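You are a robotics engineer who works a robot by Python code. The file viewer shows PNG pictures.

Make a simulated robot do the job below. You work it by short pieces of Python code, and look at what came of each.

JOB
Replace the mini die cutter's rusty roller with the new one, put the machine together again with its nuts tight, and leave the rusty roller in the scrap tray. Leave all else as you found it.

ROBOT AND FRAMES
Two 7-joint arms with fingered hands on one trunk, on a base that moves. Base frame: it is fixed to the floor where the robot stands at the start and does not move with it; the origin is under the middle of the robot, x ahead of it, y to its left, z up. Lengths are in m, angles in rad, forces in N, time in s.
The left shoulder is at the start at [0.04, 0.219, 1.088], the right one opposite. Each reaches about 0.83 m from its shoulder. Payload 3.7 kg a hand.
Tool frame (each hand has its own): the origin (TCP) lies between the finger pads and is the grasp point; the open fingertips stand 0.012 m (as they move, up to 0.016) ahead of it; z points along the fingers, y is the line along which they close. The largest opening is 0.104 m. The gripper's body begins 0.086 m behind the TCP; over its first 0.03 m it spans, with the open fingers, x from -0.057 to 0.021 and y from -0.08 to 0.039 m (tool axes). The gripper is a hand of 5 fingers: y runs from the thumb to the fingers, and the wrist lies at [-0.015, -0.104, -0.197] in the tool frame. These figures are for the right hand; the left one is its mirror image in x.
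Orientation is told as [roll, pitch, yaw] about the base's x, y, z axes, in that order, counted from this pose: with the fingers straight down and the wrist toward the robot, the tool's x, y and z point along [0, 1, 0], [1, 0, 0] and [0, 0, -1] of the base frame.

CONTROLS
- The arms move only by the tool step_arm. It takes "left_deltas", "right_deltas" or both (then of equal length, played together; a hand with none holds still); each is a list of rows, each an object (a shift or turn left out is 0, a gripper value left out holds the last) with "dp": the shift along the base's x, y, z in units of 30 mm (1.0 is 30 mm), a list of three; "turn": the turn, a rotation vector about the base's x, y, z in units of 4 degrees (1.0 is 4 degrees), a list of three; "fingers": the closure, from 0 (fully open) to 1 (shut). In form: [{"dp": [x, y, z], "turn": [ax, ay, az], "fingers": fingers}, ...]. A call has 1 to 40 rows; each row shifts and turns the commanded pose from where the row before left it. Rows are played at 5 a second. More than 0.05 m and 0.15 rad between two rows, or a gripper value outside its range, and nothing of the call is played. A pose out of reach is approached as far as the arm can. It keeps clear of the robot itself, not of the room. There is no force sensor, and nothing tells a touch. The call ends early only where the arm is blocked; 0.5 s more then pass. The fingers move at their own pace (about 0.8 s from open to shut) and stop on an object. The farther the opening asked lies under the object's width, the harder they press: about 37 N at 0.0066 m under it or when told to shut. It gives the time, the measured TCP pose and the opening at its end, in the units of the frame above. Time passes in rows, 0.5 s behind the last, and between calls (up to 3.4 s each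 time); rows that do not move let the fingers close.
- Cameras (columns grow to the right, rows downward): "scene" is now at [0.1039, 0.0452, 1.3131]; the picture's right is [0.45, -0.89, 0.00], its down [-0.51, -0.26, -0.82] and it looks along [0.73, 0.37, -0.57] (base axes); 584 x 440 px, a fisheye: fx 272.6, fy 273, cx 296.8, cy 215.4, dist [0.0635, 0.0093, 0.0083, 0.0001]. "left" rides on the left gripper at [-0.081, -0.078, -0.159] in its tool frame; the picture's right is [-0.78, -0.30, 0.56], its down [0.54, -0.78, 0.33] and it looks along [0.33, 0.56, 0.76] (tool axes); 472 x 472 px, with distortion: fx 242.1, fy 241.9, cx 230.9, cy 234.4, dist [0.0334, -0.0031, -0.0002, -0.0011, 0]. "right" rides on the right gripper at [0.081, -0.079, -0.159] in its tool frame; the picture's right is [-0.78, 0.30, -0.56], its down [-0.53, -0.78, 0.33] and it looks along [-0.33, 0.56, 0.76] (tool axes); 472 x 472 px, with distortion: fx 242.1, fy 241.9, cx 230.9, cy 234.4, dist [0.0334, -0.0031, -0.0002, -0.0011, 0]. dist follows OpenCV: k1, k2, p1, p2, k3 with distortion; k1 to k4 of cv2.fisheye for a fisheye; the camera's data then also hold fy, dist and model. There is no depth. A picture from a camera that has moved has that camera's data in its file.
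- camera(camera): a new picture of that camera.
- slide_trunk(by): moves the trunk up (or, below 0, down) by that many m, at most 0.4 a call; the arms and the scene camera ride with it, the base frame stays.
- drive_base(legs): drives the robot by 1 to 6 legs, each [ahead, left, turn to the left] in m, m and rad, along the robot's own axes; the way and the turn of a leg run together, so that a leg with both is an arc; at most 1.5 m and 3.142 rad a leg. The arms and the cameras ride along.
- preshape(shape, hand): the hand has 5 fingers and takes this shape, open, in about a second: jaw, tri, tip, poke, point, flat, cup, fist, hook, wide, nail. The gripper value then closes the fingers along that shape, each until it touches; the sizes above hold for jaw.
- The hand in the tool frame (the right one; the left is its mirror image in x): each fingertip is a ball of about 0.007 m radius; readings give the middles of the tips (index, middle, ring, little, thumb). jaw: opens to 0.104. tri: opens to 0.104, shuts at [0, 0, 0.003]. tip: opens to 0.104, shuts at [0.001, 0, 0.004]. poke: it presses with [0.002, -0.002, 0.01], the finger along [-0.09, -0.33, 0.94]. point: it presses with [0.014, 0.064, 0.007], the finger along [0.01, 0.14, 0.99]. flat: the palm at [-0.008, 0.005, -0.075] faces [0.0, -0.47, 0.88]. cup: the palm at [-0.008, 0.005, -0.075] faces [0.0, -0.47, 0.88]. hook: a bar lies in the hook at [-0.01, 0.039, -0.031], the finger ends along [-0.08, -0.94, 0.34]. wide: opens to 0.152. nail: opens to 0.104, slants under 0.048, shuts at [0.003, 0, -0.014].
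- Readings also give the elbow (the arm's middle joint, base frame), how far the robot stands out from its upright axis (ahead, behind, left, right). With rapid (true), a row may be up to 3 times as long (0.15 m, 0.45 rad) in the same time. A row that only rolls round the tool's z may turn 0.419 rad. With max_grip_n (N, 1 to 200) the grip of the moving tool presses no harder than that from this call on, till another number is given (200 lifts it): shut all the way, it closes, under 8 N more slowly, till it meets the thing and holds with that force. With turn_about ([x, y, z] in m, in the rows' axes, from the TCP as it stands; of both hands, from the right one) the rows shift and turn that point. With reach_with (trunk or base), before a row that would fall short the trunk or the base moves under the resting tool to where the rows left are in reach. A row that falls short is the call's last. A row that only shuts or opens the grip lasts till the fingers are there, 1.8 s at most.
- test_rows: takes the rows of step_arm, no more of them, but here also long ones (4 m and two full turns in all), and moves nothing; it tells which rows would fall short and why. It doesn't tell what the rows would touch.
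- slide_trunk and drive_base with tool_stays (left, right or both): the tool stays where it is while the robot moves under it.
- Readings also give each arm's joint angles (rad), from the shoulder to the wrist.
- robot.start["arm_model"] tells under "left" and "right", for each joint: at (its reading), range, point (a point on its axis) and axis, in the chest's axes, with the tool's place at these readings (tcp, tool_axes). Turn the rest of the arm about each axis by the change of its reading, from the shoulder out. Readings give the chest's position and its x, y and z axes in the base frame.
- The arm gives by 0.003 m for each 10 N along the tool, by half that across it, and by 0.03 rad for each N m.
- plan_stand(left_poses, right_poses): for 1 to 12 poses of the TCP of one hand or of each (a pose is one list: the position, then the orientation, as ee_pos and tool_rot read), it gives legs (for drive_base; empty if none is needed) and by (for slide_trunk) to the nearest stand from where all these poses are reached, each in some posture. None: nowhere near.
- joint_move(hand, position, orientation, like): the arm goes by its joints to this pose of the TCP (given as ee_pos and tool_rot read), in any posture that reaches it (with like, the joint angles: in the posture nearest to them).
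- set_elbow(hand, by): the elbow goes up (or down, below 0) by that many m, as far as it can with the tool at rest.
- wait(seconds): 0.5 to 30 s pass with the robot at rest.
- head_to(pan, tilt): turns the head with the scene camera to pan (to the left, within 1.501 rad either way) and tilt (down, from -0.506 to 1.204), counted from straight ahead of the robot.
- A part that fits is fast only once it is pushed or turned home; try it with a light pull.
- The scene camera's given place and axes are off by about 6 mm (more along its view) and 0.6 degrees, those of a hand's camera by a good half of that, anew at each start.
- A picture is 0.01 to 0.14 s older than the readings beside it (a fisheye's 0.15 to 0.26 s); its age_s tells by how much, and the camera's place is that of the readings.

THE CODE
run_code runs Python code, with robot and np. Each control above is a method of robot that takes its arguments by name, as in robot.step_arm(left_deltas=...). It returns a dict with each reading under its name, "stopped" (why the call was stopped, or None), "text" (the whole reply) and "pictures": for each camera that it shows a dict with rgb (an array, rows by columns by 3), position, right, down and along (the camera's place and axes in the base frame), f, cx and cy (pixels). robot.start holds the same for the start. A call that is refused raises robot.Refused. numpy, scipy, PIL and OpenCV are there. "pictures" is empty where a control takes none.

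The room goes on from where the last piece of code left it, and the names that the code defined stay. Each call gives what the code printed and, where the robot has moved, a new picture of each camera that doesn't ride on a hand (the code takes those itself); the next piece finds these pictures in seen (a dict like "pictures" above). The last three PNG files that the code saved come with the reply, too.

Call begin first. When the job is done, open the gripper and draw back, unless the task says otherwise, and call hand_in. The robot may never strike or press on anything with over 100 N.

Request:
begin()

```text
The code runs in /workdir/runs/start0.
time_s: 0.0
left_ee_pos: [0.3205, 0.4758, 1.0681]
left_tool_rot: [-0.002, 0.0, 0.001]
left_gripper_width: 0.1038
left_shape: jaw
left_fingertips: [[-0.0069, 0.0574, 0.0037], [0.0112, 0.0592, 0.0039], [0.0284, 0.0596, -0.0006], [0.043, 0.0571, -0.0185], [-0.0002, -0.0597, 0.0019]]
left_joint angles: [-0.332, 1.368, 1.197, 1.981, 1.55, -1.808, 0.227]
left_elbow: [0.0319, 0.5336, 1.0409]
right_ee_pos: [0.4251, 0.0284, 1.1169]
right_tool_rot: [-0.001, 0.003, 0.001]
right_gripper_width: 0.1036
right_shape: jaw
right_fingertips: [[0.0063, 0.0571, 0.0038], [-0.011, 0.059, 0.0035], [-0.028, 0.0592, -0.0004], [-0.0431, 0.0568, -0.0186], [0.0002, -0.0593, 0.0011]]
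right_joint angles: [2.03, 0.222, -1.312, 1.724, -1.723, 1.81, -1.681]
right_elbow: [0.3199, -0.2673, 1.2314]
trunk travel left (down, up): [-0.325, 0.146]
robot x, y, heading: [0.0009, 0.0004, -0.004]
stands out: [0.501, 0.387, 0.595, 0.327]
chest position: [-0.0001, 0.001, 1.0876]
chest axes: [[1.0, 0.0, -0.0007], [0.0, 1.0, -0.0022], [0.0007, 0.0022, 1.0]]
head pan, tilt: [0.471, 0.604]
at 0 s; pictures: scene
```

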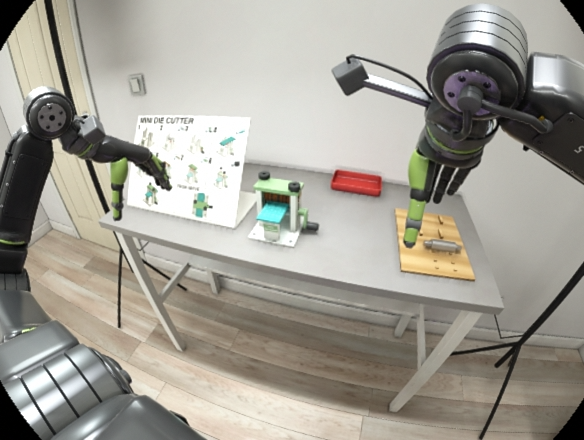

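```python
import cv2, json
from PIL import Image
print({k:(v if k not in('pictures','arm_model','text') else '...') for k,v in robot.start.items()})
print(robot.start['arm_model'])
def sv(p,name,scale=2,crop=None):
    im=p['rgb']
    if crop: im=im[crop[1]:crop[3],crop[0]:crop[2]]
    im=cv2.resize(im,None,fx=scale,fy=scale,interpolation=cv2.INTER_CUBIC)
    Image.fromarray(im).save(name)
for c in ['scene','left','right']:
    r=robot.camera(camera=c)
    p=r['pictures'][c]
    print(c,{k:v for k,v in p.items() if k!='rgb'})
    sv(p,c+'.png')
```

```text
{'stopped': None, 'text': '...', 'time_s': 0.0, 'left_ee_pos': [0.3205, 0.4758, 1.0681], 'left_tool_rot': [-0.002, 0.0, 0.001], 'left_gripper_width': 0.1038, 'left_shape': 'jaw', 'left_fingertips': [[-0.0069, 0.0574, 0.0037], [0.0112, 0.0592, 0.0039], [0.0284, 0.0596, -0.0006], [0.043, 0.0571, -0.0185], [-0.0002, -0.0597, 0.0019]], 'left_joint angles': [-0.332, 1.368, 1.197, 1.981, 1.55, -1.808, 0.227], 'left_elbow': [0.0319, 0.5336, 1.0409], 'right_ee_pos': [0.4251, 0.0284, 1.1169], 'right_tool_rot': [-0.001, 0.003, 0.001], 'right_gripper_width': 0.1036, 'right_shape': 'jaw', 'right_fingertips': [[0.0063, 0.0571, 0.0038], [-0.011, 0.059, 0.0035], [-0.028, 0.0592, -0.0004], [-0.0431, 0.0568, -0.0186], [0.0002, -0.0593, 0.0011]], 'right_joint angles': [2.03, 0.222, -1.312, 1.724, -1.723, 1.81, -1.681], 'right_elbow': [0.3199, -0.2673, 1.2314], 'trunk travel left (down, up)': [-0.325, 0.146], 'robot x, y, heading': [0.0009, 0.0004, -0.004], 'stands out': [0.501, 0.387, 0.595, 0.327], 'chest position': [-0.0001, 0.001, 1.0876], 'chest axes': [[1.0, 0.0, -0.0007], [0.0, 1.0, -0.0022], [0.0007, 0.0022, 1.0]], 'head pan, tilt': [0.471, 0.604], 'pictures': '...', 'arm_model': '...'}
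{'left': {'at': [-0.33161, 1.36851, 1.19782, 1.98165, 1.54968, -1.80868, 0.22654], 'range': [[-1.15192, 2.96706], [-0.40143, 2.56563], [-2.56563, 2.56563], [0.03491, 2.51327], [-2.86234, 2.86234], [-2.00713, 2.00713], [-3.00197, 3.00197]], 'point': [[0.0392, 0.1482, 0.0009], [0.0392, 0.2168, 0.0011], [0.033, 0.31, -0.0168], [0.0313, 0.5313, -0.0436], [0.0928, 0.53, 0.0299], [0.215, 0.486, 0.1808], [0.2481, 0.4861, 0.1369]], 'axis': [[0.0, -1.0, -0.0022], [0.9457, 0.0007, -0.3249], [0.0653, -0.98, 0.1879], [0.7647, -0.0718, -0.6403], [-0.6137, 0.2214, -0.7578], [-0.18, -0.9738, -0.1387], [-0.6024, -0.0023, 0.7982]], 'slides': [False, False, False, False, False, False, False], 'tcp': [0.3196, 0.4716, -0.0164], 'tool_axes': [[0.0008, 1.0, 0.0035], [1.0, -0.0008, 0.0007], [0.0008, 0.0035, -1.0]]}, 'right': {'at': [2.02947, 0.22148, -1.31179, 1.72369, -1.72229, 1.80938, -1.68058], 'range': [[-1.15192, 2.96706], [-0.40143, 2.56563], [-2.56563, 2.56563], [0.03491, 2.51327], [-2.86234, 2.86234], [-2.00713, 2.00713], [-3.00197, 3.00197]], 'point': [[0.0392, -0.153, 0.0003], [0.0392, -0.2215, 0.0001], [0.1224, -0.2425, 0.0412], [0.3181, -0.2727, 0.1437], [0.3303, -0.1838, 0.1772], [0.3189, 0.0083, 0.2283], [0.352, 0.0085, 0.1843]], 'axis': [[0.0, -1.0, -0.0022], [0.4433, 0.002, -0.8964], [0.8744, -0.2207, 0.432], [-0.479, -0.2518, 0.8409], [-0.0573, 0.9649, 0.2563], [-0.7936, 0.1117, -0.5981], [0.6021, 0.0028, -0.7984]], 'slides': [False, False, False, False, False, False, False], 'tcp': [0.4234, 0.024, 0.0311], 'tool_axes': [[0.0, 1.0, 0.0035], [1.0, 0.0, 0.0003], [0.0003, 0.0035, -1.0]]}}
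scene {'position': array([0.1039, 0.0452, 1.3131]), 'right': array([ 0.4547, -0.8906,  0.0016]), 'down': array([-0.5068, -0.2603, -0.8218]), 'along': array([ 0.7324,  0.3729, -0.5697]), 'f': 272.6, 'cx': 296.8, 'cy': 215.4, 'fy': 273.0, 'dist': array([0.0635, 0.0093, 0.0083, 0.0001]), 'model': 'fisheye', 'age_s': 0.236}
left {'position': array([0.2432, 0.3926, 1.2257]), 'right': array([-0.297 , -0.7753, -0.5574]), 'down': array([-0.7766,  0.5358, -0.3314]), 'along': array([ 0.5555,  0.3344, -0.7613]), 'f': 242.1, 'cx': 230.9, 'cy': 234.4, 'fy': 241.9, 'dist': array([ 0.0334, -0.0031, -0.0002, -0.0011,  0.    ]), 'model': 'radial', 'age_s': 0.116}
right {'position': array([0.3464, 0.1098, 1.2759]), 'right': array([ 0.2959, -0.7757,  0.5573]), 'down': array([-0.7772, -0.5347, -0.3316]), 'along': array([ 0.5554, -0.3351, -0.7611]), 'f': 242.1, 'cx': 230.9, 'cy': 234.4, 'fy': 241.9, 'dist': array([ 0.0334, -0.0031, -0.0002, -0.0011,  0.    ]), 'model': 'radial', 'age_s': 0.098}
at 0 s; pictures: scene.png, left.png, right.png
```

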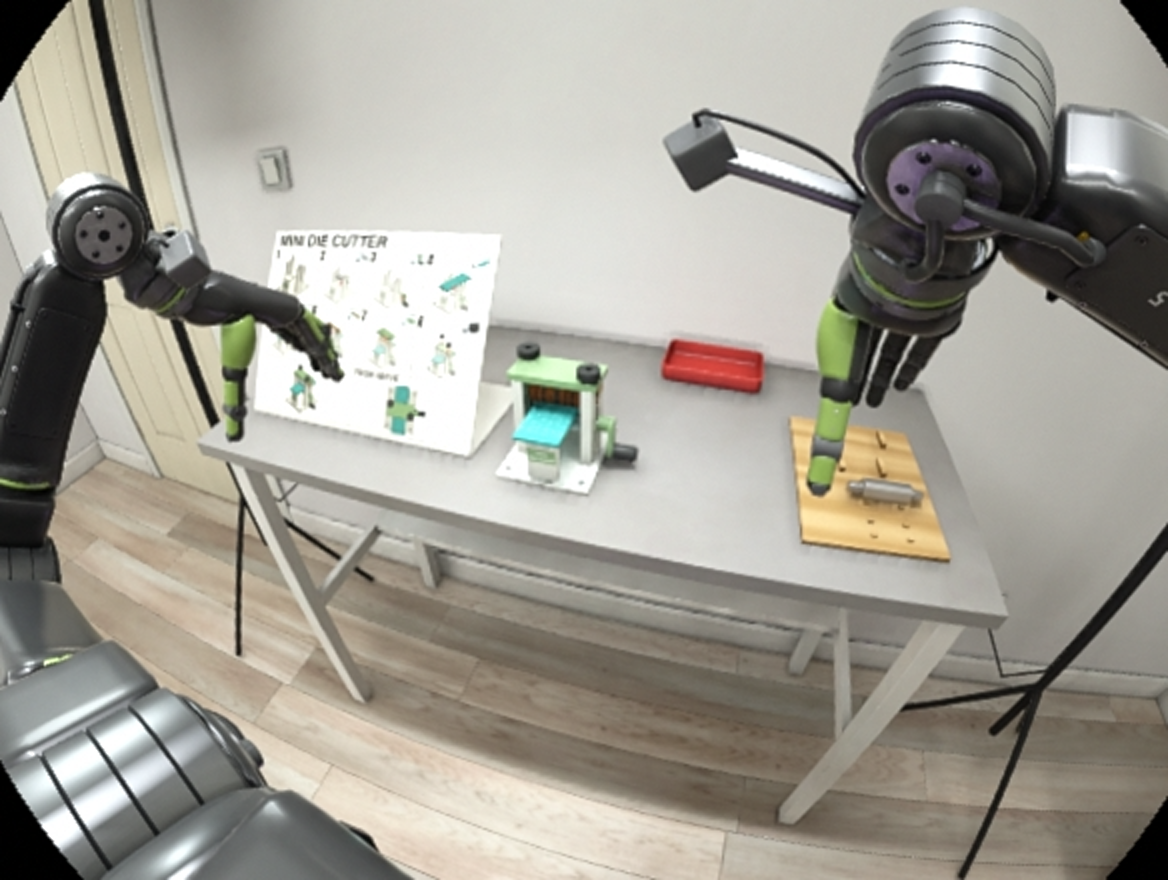

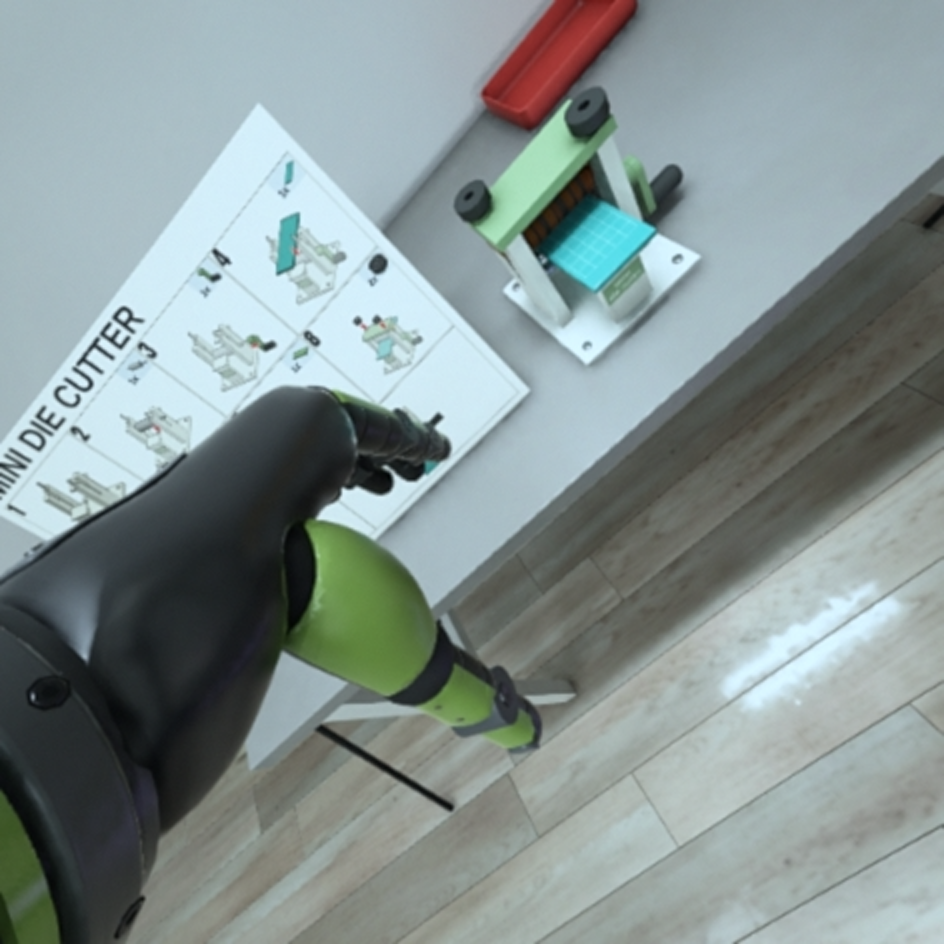

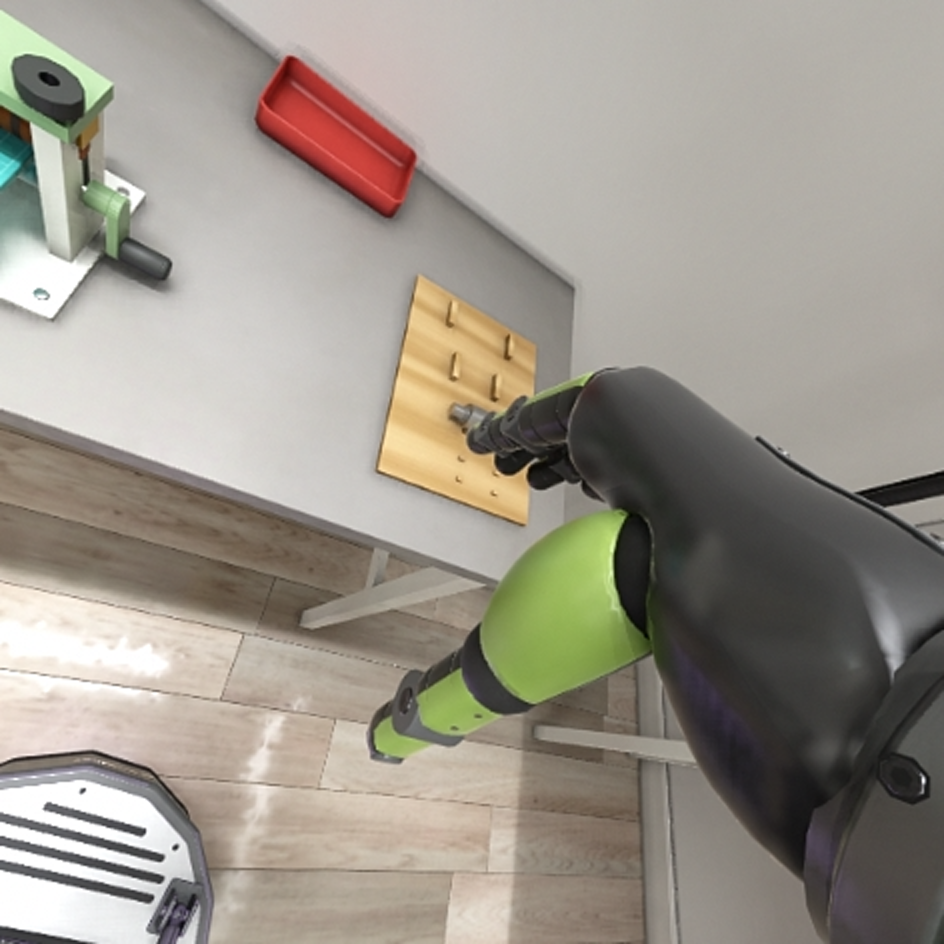

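```python
from scipy.spatial.transform import Rotation as Rot
np.set_printoptions(precision=4,suppress=True,linewidth=160)
R0=np.array([[0,1,0],[1,0,0],[0,0,-1.]]).T
def rpy2R(r): return Rot.from_euler('xyz',r).as_matrix()@R0
def R2rpy(R): return Rot.from_matrix(R@R0.T).as_euler('xyz')
def Kof(p): return np.array([[p['f'],0,p['cx']],[0,p.get('fy',p['f']),p['cy']],[0,0,1.]])
def camR(p):
    M=np.array([p['right'],p['down'],p['along']],float).T
    u,s,vt=np.linalg.svd(M); return u@vt
def ray(p,uv):
    pt=np.array(uv,float).reshape(-1,1,2)
    if p['model']=='fisheye': n=cv2.fisheye.undistortPoints(pt,Kof(p),np.array(p['dist'],float))
    else: n=cv2.undistortPoints(pt,Kof(p),np.array(p['dist'],float))
    n=n.reshape(-1,2); d=np.c_[n,np.ones(len(n))]@camR(p).T
    d/=np.linalg.norm(d,axis=1,keepdims=True)
    return d[0] if np.ndim(uv)==1 else d
def proj(p,X):
    X2=np.array(X,float).reshape(-1,3); c=(X2-np.array(p['position']))@camR(p)
    if p['model']=='fisheye': uv,_=cv2.fisheye.projectPoints(c.reshape(-1,1,3),np.zeros(3),np.zeros(3),Kof(p),np.array(p['dist'],float))
    else: uv,_=cv2.projectPoints(c.reshape(-1,1,3),np.zeros(3),np.zeros(3),Kof(p),np.array(p['dist'],float))
    uv=uv.reshape(-1,2); return uv[0] if np.ndim(X)==1 else uv
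def onz(p,uv,z):
    d=ray(p,uv); o=np.array(p['position'])
    if d.ndim==1: return o+d*(z-o[2])/d[2]
    return o+d*((z-o[2])/d[:,2])[:,None]
def tri(*obs):
    A=np.zeros((3,3));b=np.zeros(3)
    for p,uv in obs:
        d=ray(p,uv);M=np.eye(3)-np.outer(d,d);A+=M;b+=M@np.array(p['position'])
    X=np.linalg.solve(A,b)
    return X,[np.round(proj(p,X)-np.array(uv),1).tolist() for p,uv in obs]
P={}
def cam(c,name=None):
    r=robot.camera(camera=c); p=r['pictures'][c]; p['state']={k:v for k,v in r.items() if k not in('pictures','text')}
    if name: P[name]=p
    return p
s0=cam('scene','s0');l0=cam('left','l0');r0=cam('right','r0')
print(s0['state'].keys())
h=lambda u,v:((u-0.5)/2,(v-0.5)/2)
print('nutR',tri((s0,h(589,369)),(l0,h(589,108)),(r0,h(48,80))))
print('nutL',tri((s0,h(528,348)),(l0,h(472,197))))
print('base FR',tri((s0,h(588,491)),(l0,h(701,256)),(r0,h(52,316))))
print('base FL',tri((s0,h(497,474)),(l0,h(588,361))))
print('board FL',tri((s0,h(802,541)),(r0,h(377,469))))
print('board FR',tri((s0,h(949,557)),(r0,h(526,522))))
print('board BL',tri((s0,h(791,418)),(r0,h(419,275))))
print('sheet TR',tri((s0,h(501,235)),(l0,h(259,103))))
print('sheet BR',tri((s0,h(469,455)),(l0,h(528,390))))
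print('table BR',tri((s0,h(921,389)),(r0,h(575,288))))
for n,uv in dict(tFL=(199,443),tFR=(1007,615),trayFL=(663,376),trayFR=(761,391)).items(): print(n,onz(s0,h(*uv),0.8))
```

```text
dict_keys(['stopped', 'taken'])
nutR (array([0.5983, 0.3063, 1.0087]), [[-1.0, 1.8], [-2.5, -4.2], [1.1, 2.4]])
nutL (array([0.6148, 0.4002, 1.0082]), [[-0.4, 1.6], [-1.7, -2.5]])
base FR (array([0.5464, 0.2806, 0.8719]), [[-0.7, 1.8], [-0.6, -2.4], [-0.3, -0.8]])
base FL (array([0.5216, 0.3982, 0.8748]), [[-0.6, 0.9], [-0.6, -1.4]])
board FL (array([0.5787, 0.02  , 0.8779]), [[0.9, -0.2], [-1.2, -0.1]])
board FR (array([ 0.6199, -0.1549,  0.8839]), [[1.2, -0.7], [-1.4, 0.1]])
board BL (array([0.8472, 0.0804, 0.8695]), [[0.8, -0.3], [-1.0, -0.1]])
sheet TR (array([0.6912, 0.4845, 1.1266]), [[0.1, 1.5], [-2.7, -2.4]])
sheet BR (array([0.5367, 0.456 , 0.8737]), [[-0.7, 1.1], [-0.8, -1.8]])
table BR (array([ 1.0384, -0.1275,  0.886 ]), [[0.9, -1.0], [-1.5, 0.5]])
tFL [0.3955 1.0145 0.8   ]
tFR [ 0.6388 -0.2717  0.8   ]
trayFL [0.9934 0.3474 0.8   ]
trayFR [1.0289 0.1591 0.8   ]
at 0 s; pictures: none, as the robot has not moved
```

```python
import time
ST=dict(robot.start)
def upd(r):
    global ST
    if 'right_ee_pos' in r: ST=r
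    if r.get('stopped'): print('STOPPED:',r['stopped'])
    return r
def pose(hand): return np.array(ST[hand+'_ee_pos'],float),rpy2R(ST[hand+'_tool_rot'])
def show(hand):
    print(hand,'t',ST['time_s'],'pos',ST[hand+'_ee_pos'],'rot',ST[hand+'_tool_rot'],'w',ST[hand+'_gripper_width'],'q',ST[hand+'_joint angles'],'elb',ST[hand+'_elbow'])
def mkrows(p0,Ra,p1,Rb,step=0.02,astep=0.1,fingers=None):
    dp=np.array(p1)-p0; rv=Rot.from_matrix(Rb@Ra.T).as_rotvec()
    n=max(1,int(np.ceil(np.linalg.norm(dp)/step-1e-6)),int(np.ceil(np.linalg.norm(rv)/astep-1e-6)))
    row={'dp':(dp/n/0.03).tolist(),'turn':(rv/n/np.radians(4)).tolist()}
    if fingers is not None: row['fingers']=float(fingers)
    return [dict(row) for _ in range(n)]
def play(hand,rows,**kw):
    r=None
    for i in range(0,len(rows),40):
        r=upd(robot.step_arm(**{hand+'_deltas':rows[i:i+40]},**kw))
        if r.get('stopped'): print(r['text'][:600]); break
    return r
def goto(hand,p=None,R=None,step=0.02,astep=0.1,fingers=None,**kw):
    p0,Ra=pose(hand)
    if p is None:p=p0
    if R is None:R=Ra
    r=play(hand,mkrows(p0,Ra,p,R,step,astep,fingers),**kw)
    p1,R1=pose(hand)
    print(hand,'at',p1,'err mm',np.round((p1-p)*1e3,1),'rot err',np.round(Rot.from_matrix(R1@R.T).as_rotvec(),3),'w',ST[hand+'_gripper_width'])
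    return r
def test(hand,p,R,**kw):
    p0,Ra=pose(hand)
    r=robot.test_rows(**{hand+'_deltas':mkrows(p0,Ra,p,R,0.04,0.14)},**kw)
    print(r['text']); return r
print('sheet BL',onz(s0,h(254,410),0.874))
BR=np.array([0.5367,0.456,0.8737]);TR=np.array([0.6912,0.4845,1.1266]);BL=onz(s0,h(254,410),0.874)
def rect(p,O,U,V,w,hh):
    u,v=np.meshgrid(np.linspace(0,1,w),np.linspace(0,1,hh))
    X=O+u.reshape(-1,1)*U+v.reshape(-1,1)*V
    uv=proj(p,X).reshape(hh,w,2).astype(np.float32)
    return cv2.remap(p['rgb'],uv[...,0],uv[...,1],cv2.INTER_CUBIC)
Image.fromarray(rect(s0,TR+BL-BR,BR-BL,BR-TR,1200,900)).save('a.png')
print(np.linalg.norm(BL-BR),np.linalg.norm(TR-BR),np.arctan2(*(BR-BL)[[0,1]]*[1,-1]))
```

```text
sheet BL [0.463 0.87  0.874]
0.42047897188996375 0.2977262333083869 0.1762346091316773
at 0 s; pictures: a.png
```

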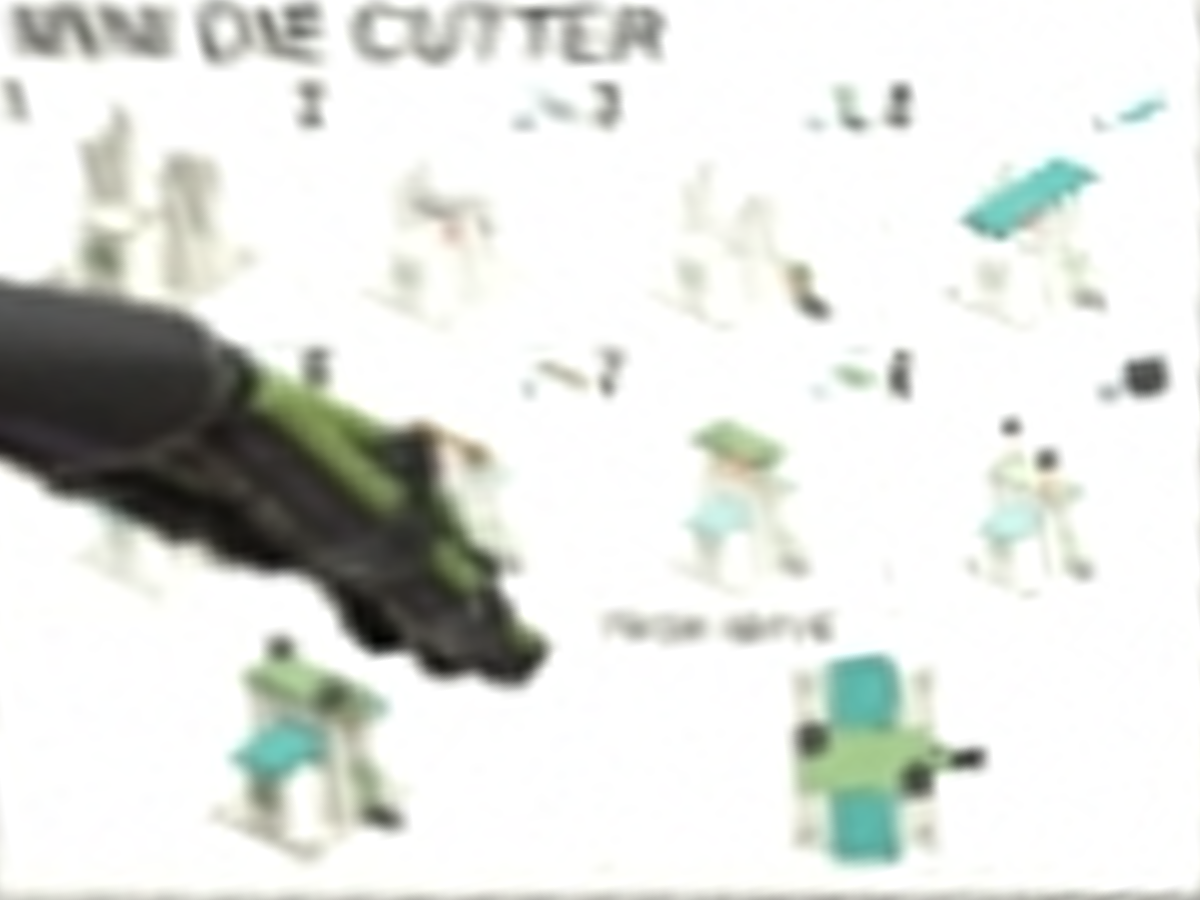

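```python
CAMOFF={'left':np.array([-0.081,-0.078,-0.159]),'right':np.array([0.081,-0.079,-0.159])}
n=np.cross(BR-BL,TR-BR);n/=np.linalg.norm(n);print(n)
C=(BL+TR)/2
R=rpy2R([0,-0.2,0.4])
cp=C+0.27*n
p=cp-R@CAMOFF['left']
print(p,[((p+R@np.array(t))-C)@n for t in ST['left_fingertips']])
test('left',p,R)
```

```text
[-0.8362 -0.1493  0.5277]
[0.4193 0.7536 1.0024] [np.float64(0.07729451189265528), np.float64(0.07929064944649561), np.float64(0.08531141074760328), np.float64(0.10202854200471569), np.float64(0.1625719840525299)]
every row is in reach
left fingertips at the last pose, as now bent (base frame): [[0.474, 0.769, 1.012], [0.468, 0.786, 1.011], [0.462, 0.801, 1.015], [0.45, 0.813, 1.033], [0.366, 0.73, 0.99]]
at 0 s; pictures: scene
```

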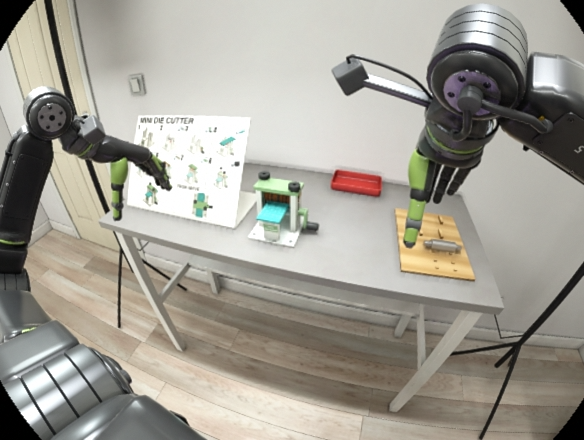

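```python
goto('left',p+np.array([0,0.02,0.01]),R,step=0.025)
l1=cam('left','l1'); sv(l1,'left.png')
Image.fromarray(rect(l1,TR+BL-BR,BR-BL,BR-TR,1400,1000)).save('a.png')
```

```text
left at [0.4175 0.7725 1.0122] err mm [-1.8 -1.1 -0.2] rot err [ 0.     0.    -0.008] w 0.1037
at 4 s; pictures: scene, left.png, a.png
```

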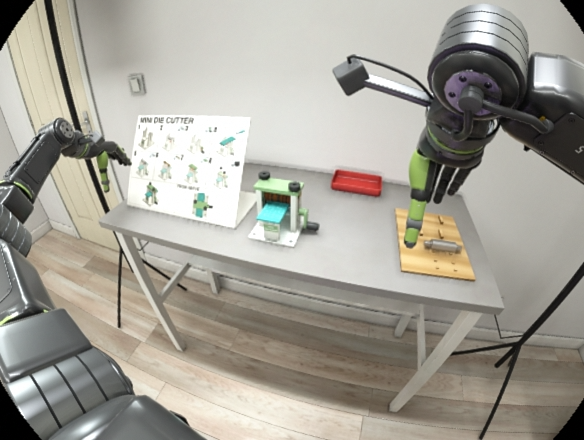

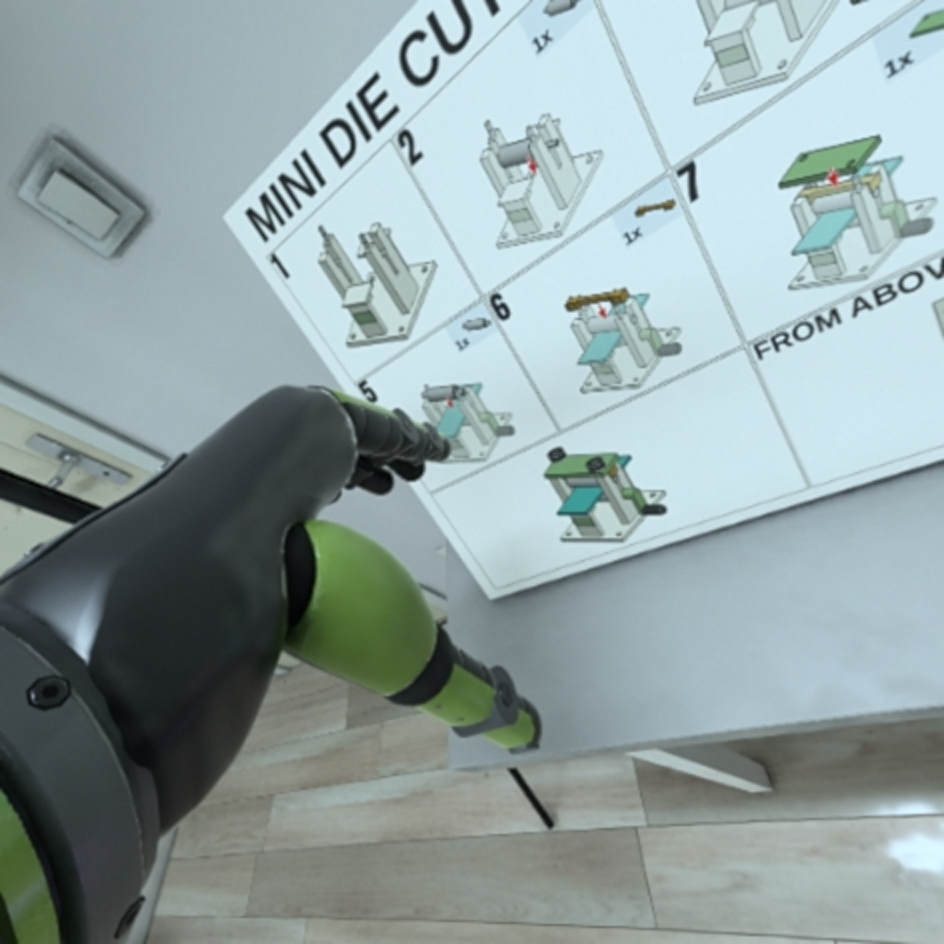

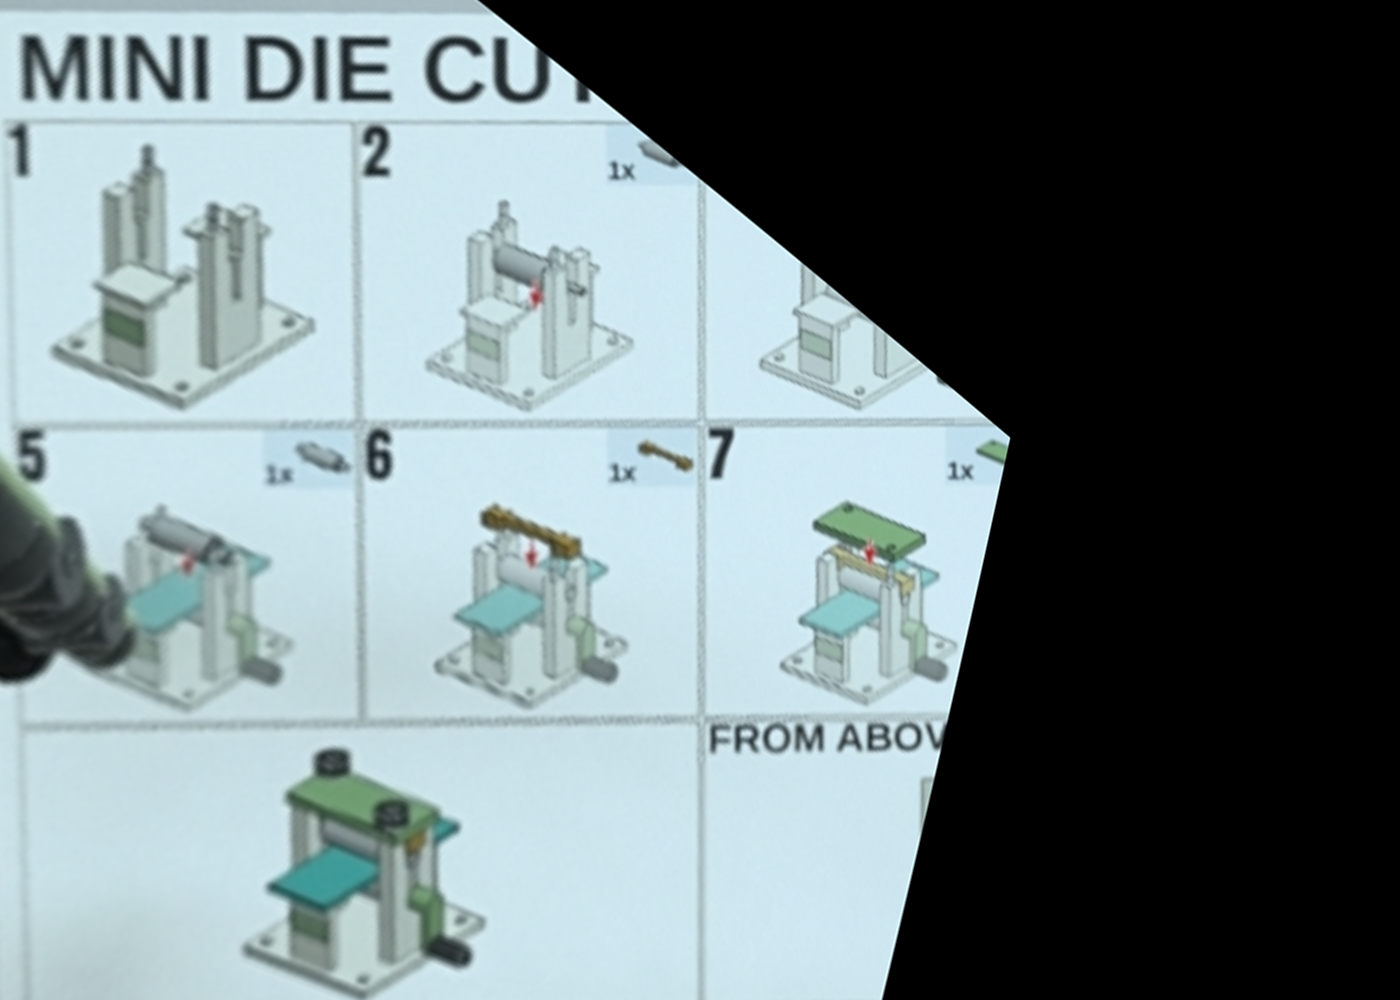

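```python
Image.fromarray(rect(l1,TR+BL-BR,(BR-BL)*0.55,(BR-TR)*0.75,1400,1350)).save('b.png')
u=(BR-BL)/np.linalg.norm(BR-BL)
p,R=pose('left')
goto('left',p+u*0.19+np.array([0,0,0.01]),R,step=0.025)
l2=cam('left','l2'); sv(l2,'left.png')
Image.fromarray(rect(l2,TR+BL-BR,BR-BL,BR-TR,1400,1000)).save('a.png')
```

```text
left at [0.4543 0.5849 1.0228] err mm [ 3.5 -0.5  0.7] rot err [0.004 0.002 0.003] w 0.1037
at 7 s; pictures: scene, b.png, left.png, a.png
```

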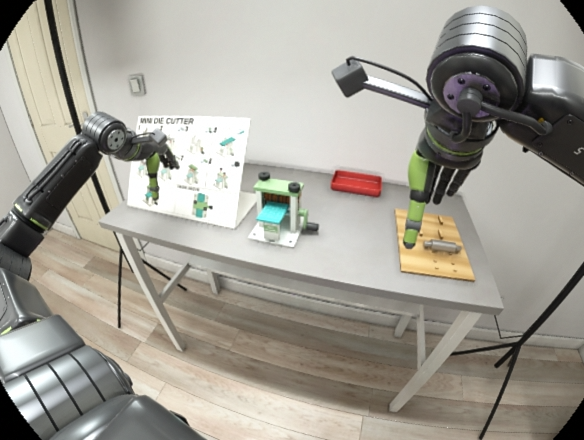

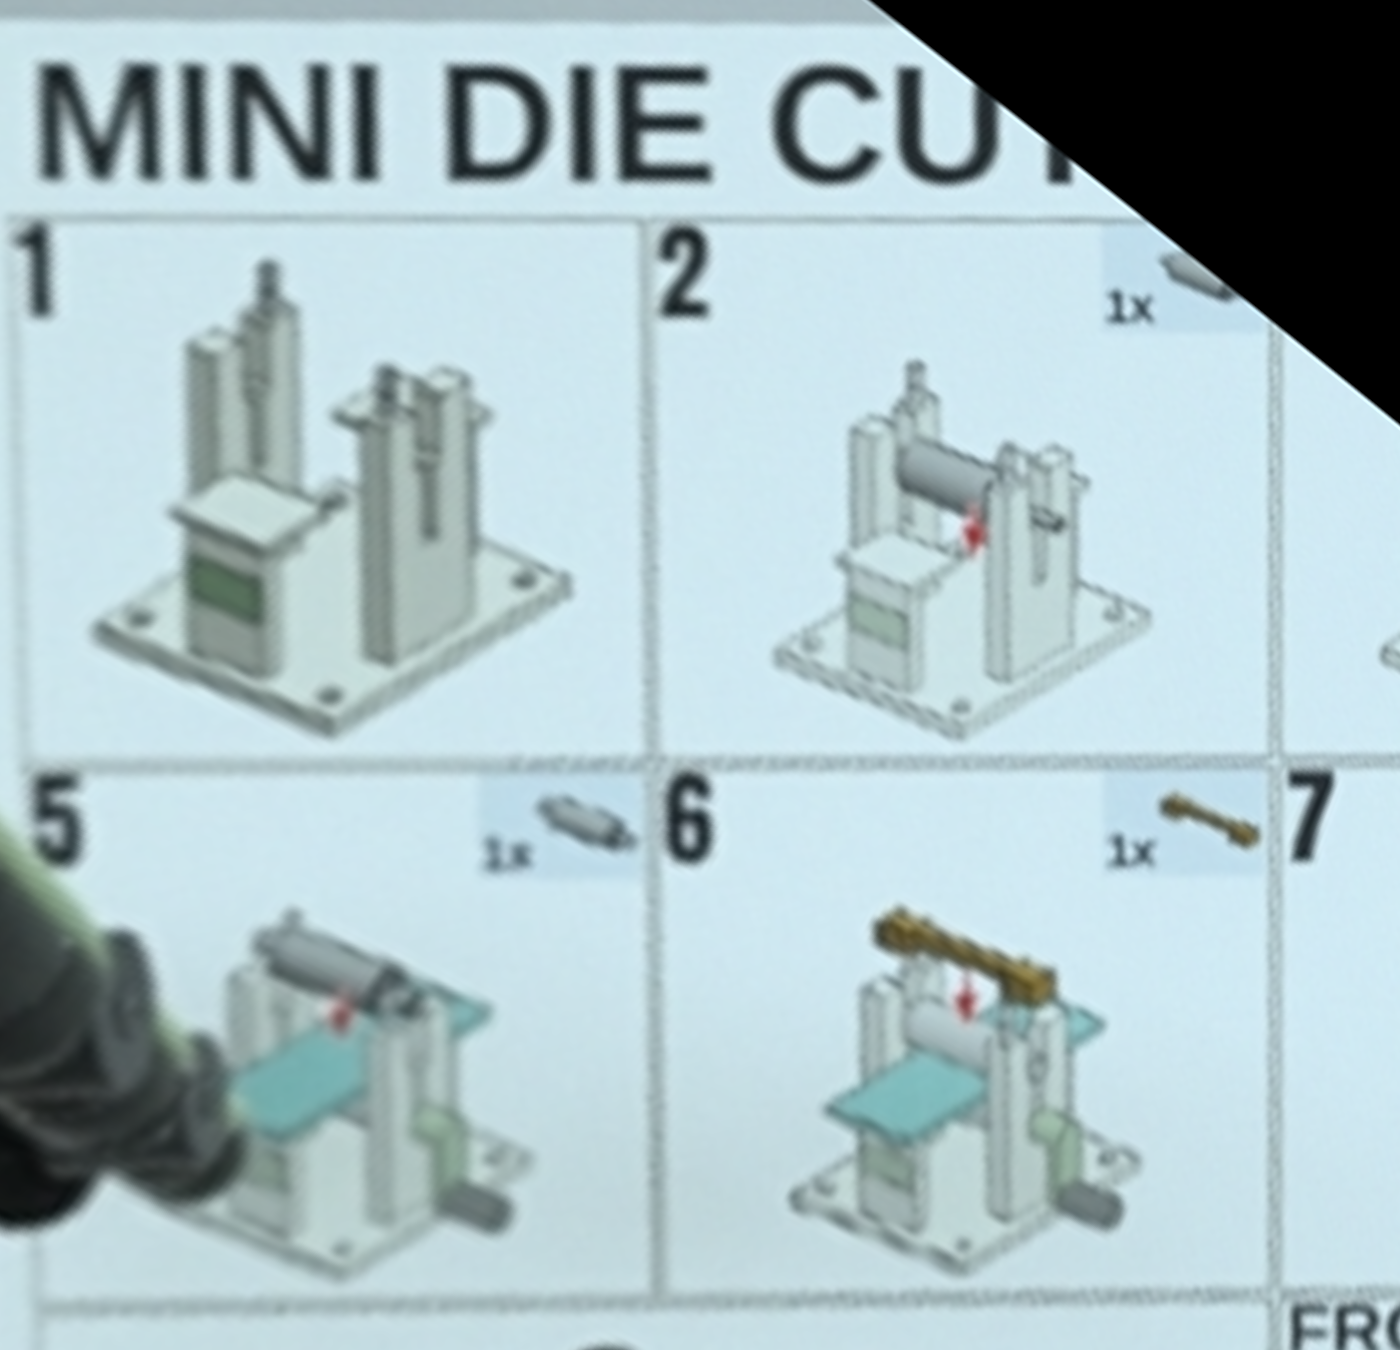

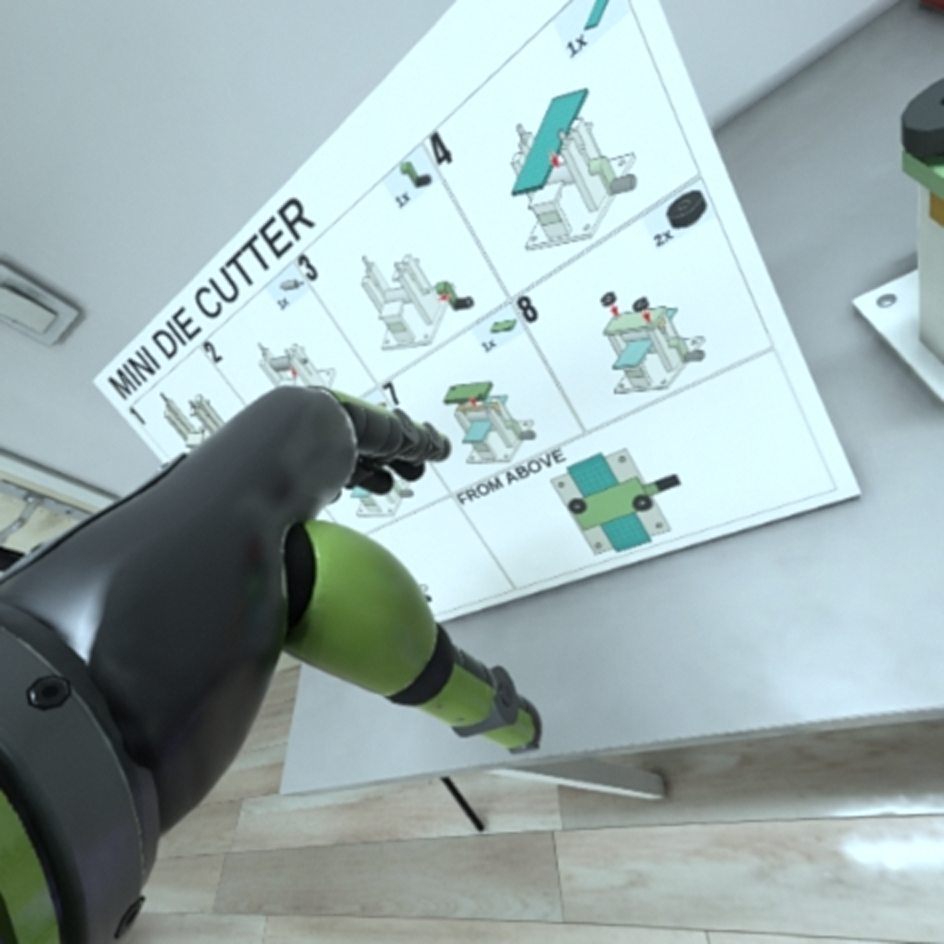

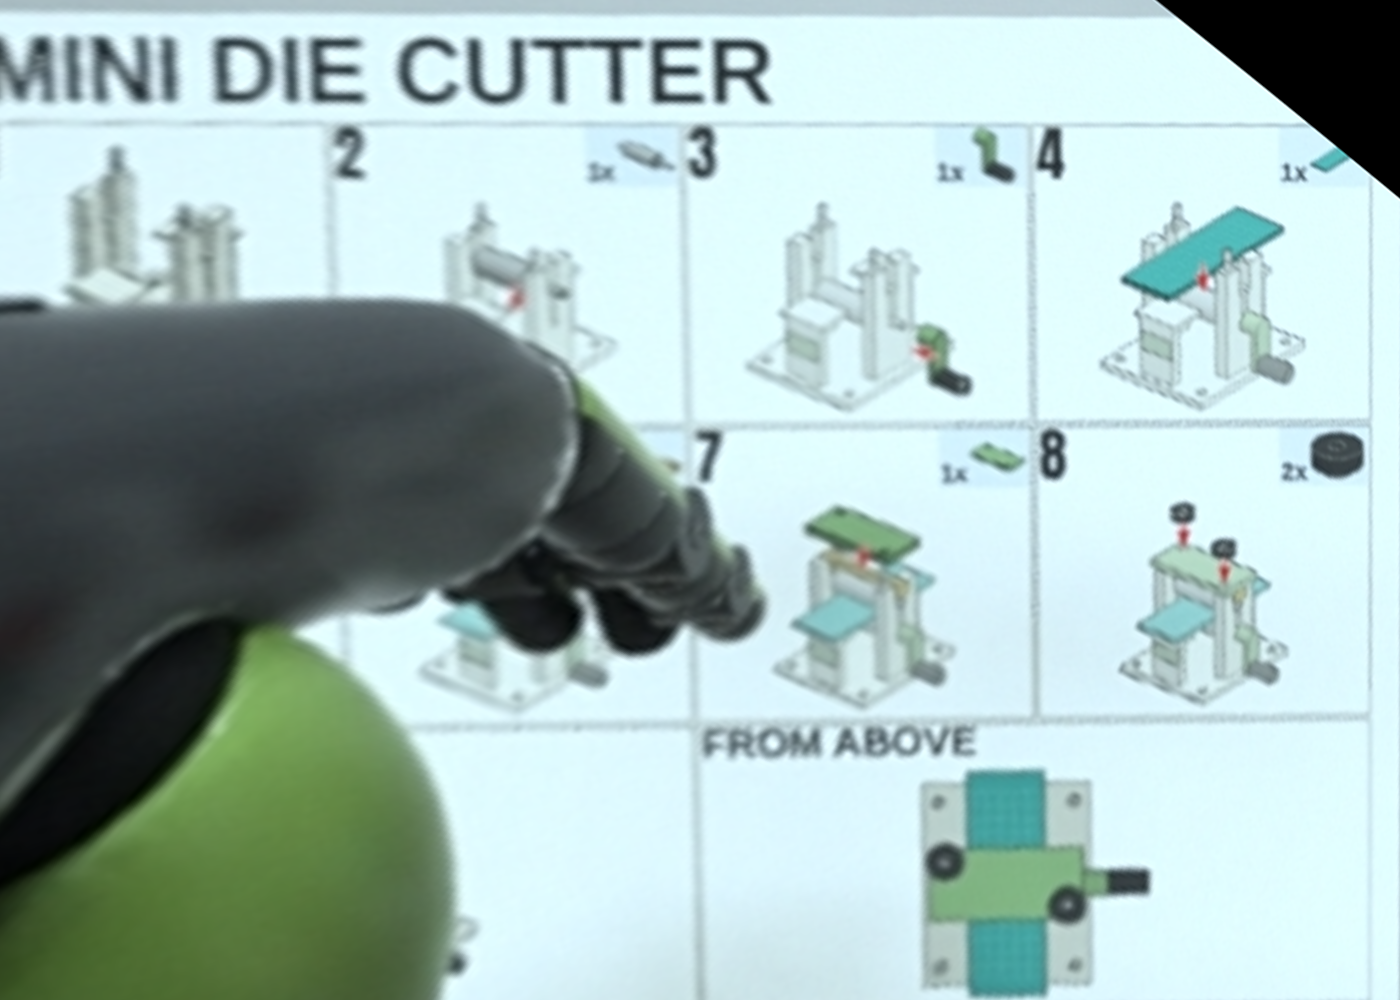

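```python
for n_,uv in dict(tFL=(199,443),tFR=(1007,615),mid=(600,545),tBR=(921,389)).items(): print(n_,onz(s0,h(*uv),0.872))
print(onz(l1,h(451,768),0.872),onz(l1,h(943,706),0.872),onz(l2,h(281,794),0.872),onz(l2,h(943,707),0.872))
print('tray',tri((s0,h(670,341)),(r0,h(289,57))),tri((s0,h(763,352)),(r0,h(416,154))))
goto('left',np.array([0.33,0.47,1.12]),rpy2R([0,0,0]),step=0.025)
print(ST['stands out'])
print(ST['text'])
```

```text
tFL [0.3546 0.8785 0.872 ]
tFR [ 0.5637 -0.2272  0.872 ]
mid [0.4783 0.2283 0.872 ]
tBR [ 1.0589 -0.1292  0.872 ]
[0.3475 0.8796 0.872 ] [0.3957 0.641  0.872 ] [0.3467 0.8716 0.872 ] [0.4321 0.4531 0.872 ]
tray (array([0.9766, 0.3303, 0.8856]), [[0.8, 0.2], [-1.2, -1.1]]) (array([0.9859, 0.1616, 0.9014]), [[0.3, -0.1], [-0.5, -0.1]])
left at [0.3263 0.4715 1.1217] err mm [-3.7  1.5  1.7] rot err [ 0.001 -0.003  0.001] w 0.1037
[0.501, 0.386, 0.598, 0.327]
time_s: 8.9
left_ee_pos: [0.3263, 0.4715, 1.1217]
left_tool_rot: [0.001, -0.003, 0.001]
left_gripper_width: 0.1037
left_shape: jaw
left_fingertips: [[-0.0069, 0.0574, 0.0037], [0.0112, 0.0592, 0.0039], [0.0284, 0.0596, -0.0006], [0.043, 0.0571, -0.0185], [-0.0002, -0.0597, 0.0019]]
left_joint angles: [-0.166, 1.52, 1.087, 1.871, 1.616, -1.847, 0.262]
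left_elbow: [0.0496, 0.5364, 1.0907]
right_ee_pos: [0.4252, 0.0288, 1.1167]
right_tool_rot: [-0.001, 0.003, 0.001]
right_gripper_width: 0.1036
right_shape: jaw
right_fingertips: [[0.0063, 0.0571, 0.0038], [-0.011, 0.059, 0.0035], [-0.028, 0.0592, -0.0004], [-0.0431, 0.0568, -0.0186], [0.0002, -0.0593, 0.0011]]
right_joint angles: [2.028, 0.222, -1.314, 1.726, -1.724, 1.808, -1.679]
right_elbow: [0.3167, -0.2706, 1.2299]
left joints allow a turn about the tool's z of: [1.92, -0.698]
trunk travel left (down, up): [-0.325, 0.146]
robot x, y, heading: [0.0009, 0.0004, -0.004]
stands out: [0.501, 0.386, 0.598, 0.327]
chest position: [0.0009, 0.0021, 1.0882]
chest axes: [[1.0, 0.0, -0.0008], [0.0, 1.0, -0.0023], [0.0008, 0.0023, 1.0]]
head pan, tilt: [0.471, 0.604]
at 9 s; pictures: scene
```

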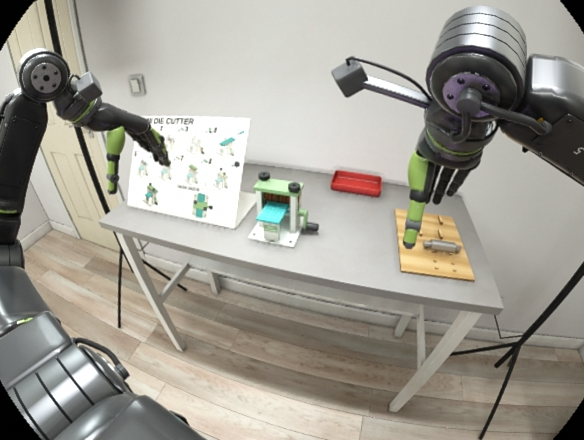

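```python
AM=robot.start['arm_model']
def rotm(a,t):
    K=np.array([[0,-a[2],a[1]],[a[2],0,-a[0]],[-a[1],a[0],0]]);return np.eye(3)+np.sin(t)*K+(1-np.cos(t))*K@K
def fk(hand,q,jac=False):
    m=AM[hand];R=np.eye(3);t=np.zeros(3);axs=[];pts=[]
    for i in range(7):
        a=np.array(m['axis'][i]);a=a/np.linalg.norm(a);pt=np.array(m['point'][i])
        axs.append(R@a);pts.append(R@pt+t)
        Ri=rotm(a,q[i]-m['at'][i]);t=t+R@(pt-Ri@pt);R=R@Ri
    p=R@np.array(m['tcp'])+t;Rt=R@np.array(m['tool_axes']).T
    if not jac:return p,Rt,pts
    J=np.array([np.r_[np.cross(a,p-o),a] for a,o in zip(axs,pts)]).T
    return p,Rt,J
def ik(hand,p,R,q0,it=60):
    rg=np.array(AM[hand]['range']);q=np.array(q0,float);mid=rg.mean(1);half=(rg[:,1]-rg[:,0])/2
    for k in range(it):
        pp,RR,J=fk(hand,q,True)
        e=np.r_[p-pp,Rot.from_matrix(R@RR.T).as_rotvec()]
        Ji=J.T@np.linalg.inv(J@J.T+1e-4*np.eye(6))
        g=-((q-mid)/half)**7*0.3
        dq=Ji@e+(np.eye(7)-Ji@J)@g
        dq*=min(1,0.3/max(1e-9,abs(dq).max()));q=np.clip(q+dq,rg[:,0]+0.03,rg[:,1]-0.03)
        if np.linalg.norm(e)<3e-4 and k>3:break
    pp,RR,_=fk(hand,q);e=np.r_[p-pp,Rot.from_matrix(R@RR.T).as_rotvec()]
    return q,np.linalg.norm(e)<3e-3
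def yawrange(hand,p,y0):
    q0,ok=ik(hand,p,rpy2R([0,0,y0]),ST[hand+'_joint angles'],150)
    if not ok:return None
    out=[]
    for s in(-1,1):
        q=q0;y=y0
        while abs(y-y0)<3.2:
            q2,ok=ik(hand,p,rpy2R([0,0,y+s*0.1]),q)
            if not ok:break
            q=q2;y+=s*0.1
        out.append(round(y,1))
    return out
for cz in(1.09,1.22):
  for x in(0.42,0.48,0.54):
    for y in(0.0,0.1,0.2):
        print(cz,x,y,'R',yawrange('right',np.array([x,y,1.0-cz]),0.6),'L',yawrange('left',np.array([x,y,1.0-cz]),-0.6))
```

```text
1.09 0.42 0.0 R [-2.1, 1.1] L None
1.09 0.42 0.1 R [-1.1, 1.2] L [-2.1, -0.0]
1.09 0.42 0.2 R [-0.1, 1.2] L [-2.7, 0.9]
1.09 0.48 0.0 R [-1.7, 1.0] L None
1.09 0.48 0.1 R [-0.9, 1.1] L [-1.7, -0.1]
1.09 0.48 0.2 R [-0.1, 1.1] L [-2.2, 0.7]
1.09 0.54 0.0 R [-1.5, 0.9] L None
1.09 0.54 0.1 R [-0.8, 0.9] L [-1.1, -0.6]
1.09 0.54 0.2 R [0.1, 0.9] L [-1.5, 0.5]
1.22 0.42 0.0 R [-2.6, 1.2] L None
1.22 0.42 0.1 R [-1.1, 1.3] L [-1.6, -0.3]
1.22 0.42 0.2 R [-0.1, 1.3] L [-2.0, 0.7]
1.22 0.48 0.0 R [-2.2, 1.0] L None
1.22 0.48 0.1 R [-1.0, 1.1] L [-1.2, -0.5]
1.22 0.48 0.2 R [-0.1, 1.1] L [-1.4, 0.5]
1.22 0.54 0.0 R [-1.7, 0.9] L None
1.22 0.54 0.1 R [-0.8, 1.0] L None
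1.22 0.54 0.2 R [0.1, 0.9] L [-1.0, 0.3]
at 9 s; pictures: none, as the robot has not moved
```

```python
r=upd(robot.drive_base(legs=[[0,0,0.199],[0.184,0.185,0]]))
print(r['text'])
r=upd(robot.head_to(pan=0.0,tilt=0.7))
s1=cam('scene','s1');sv(s1,'scene.png')
r1=cam('right','r1');sv(r1,'right.png')
l3=cam('left','l3');sv(l3,'left.png')
```

```text
time_s: 11.6
left_ee_pos: [0.3753, 0.7349, 1.1233]
left_tool_rot: [0.003, -0.002, 0.19]
left_gripper_width: 0.1037
left_shape: jaw
left_fingertips: [[-0.0069, 0.0574, 0.0037], [0.0112, 0.0592, 0.0039], [0.0284, 0.0596, -0.0006], [0.043, 0.0571, -0.0185], [-0.0002, -0.0597, 0.0019]]
left_joint angles: [-0.164, 1.522, 1.089, 1.874, 1.618, -1.847, 0.265]
left_elbow: [0.0919, 0.7492, 1.089]
right_ee_pos: [0.5554, 0.3196, 1.1184]
right_tool_rot: [0.0, 0.002, 0.191]
right_gripper_width: 0.1036
right_shape: jaw
right_fingertips: [[0.0063, 0.0571, 0.0038], [-0.011, 0.059, 0.0035], [-0.028, 0.0592, -0.0004], [-0.0431, 0.0568, -0.0186], [0.0002, -0.0593, 0.0011]]
right_joint angles: [2.028, 0.227, -1.311, 1.731, -1.723, 1.81, -1.677]
right_elbow: [0.5122, 0.0084, 1.2312]
trunk travel left (down, up): [-0.326, 0.145]
robot x, y, heading: [0.1467, 0.2154, 0.195]
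stands out: [0.499, 0.387, 0.596, 0.33]
chest position: [0.144, 0.2133, 1.0901]
chest axes: [[0.9816, 0.1908, 0.0007], [-0.1908, 0.9816, -0.0007], [-0.0008, 0.0006, 1.0]]
head pan, tilt: [0.471, 0.604]
at 13 s; pictures: scene, scene.png, right.png, left.png
```

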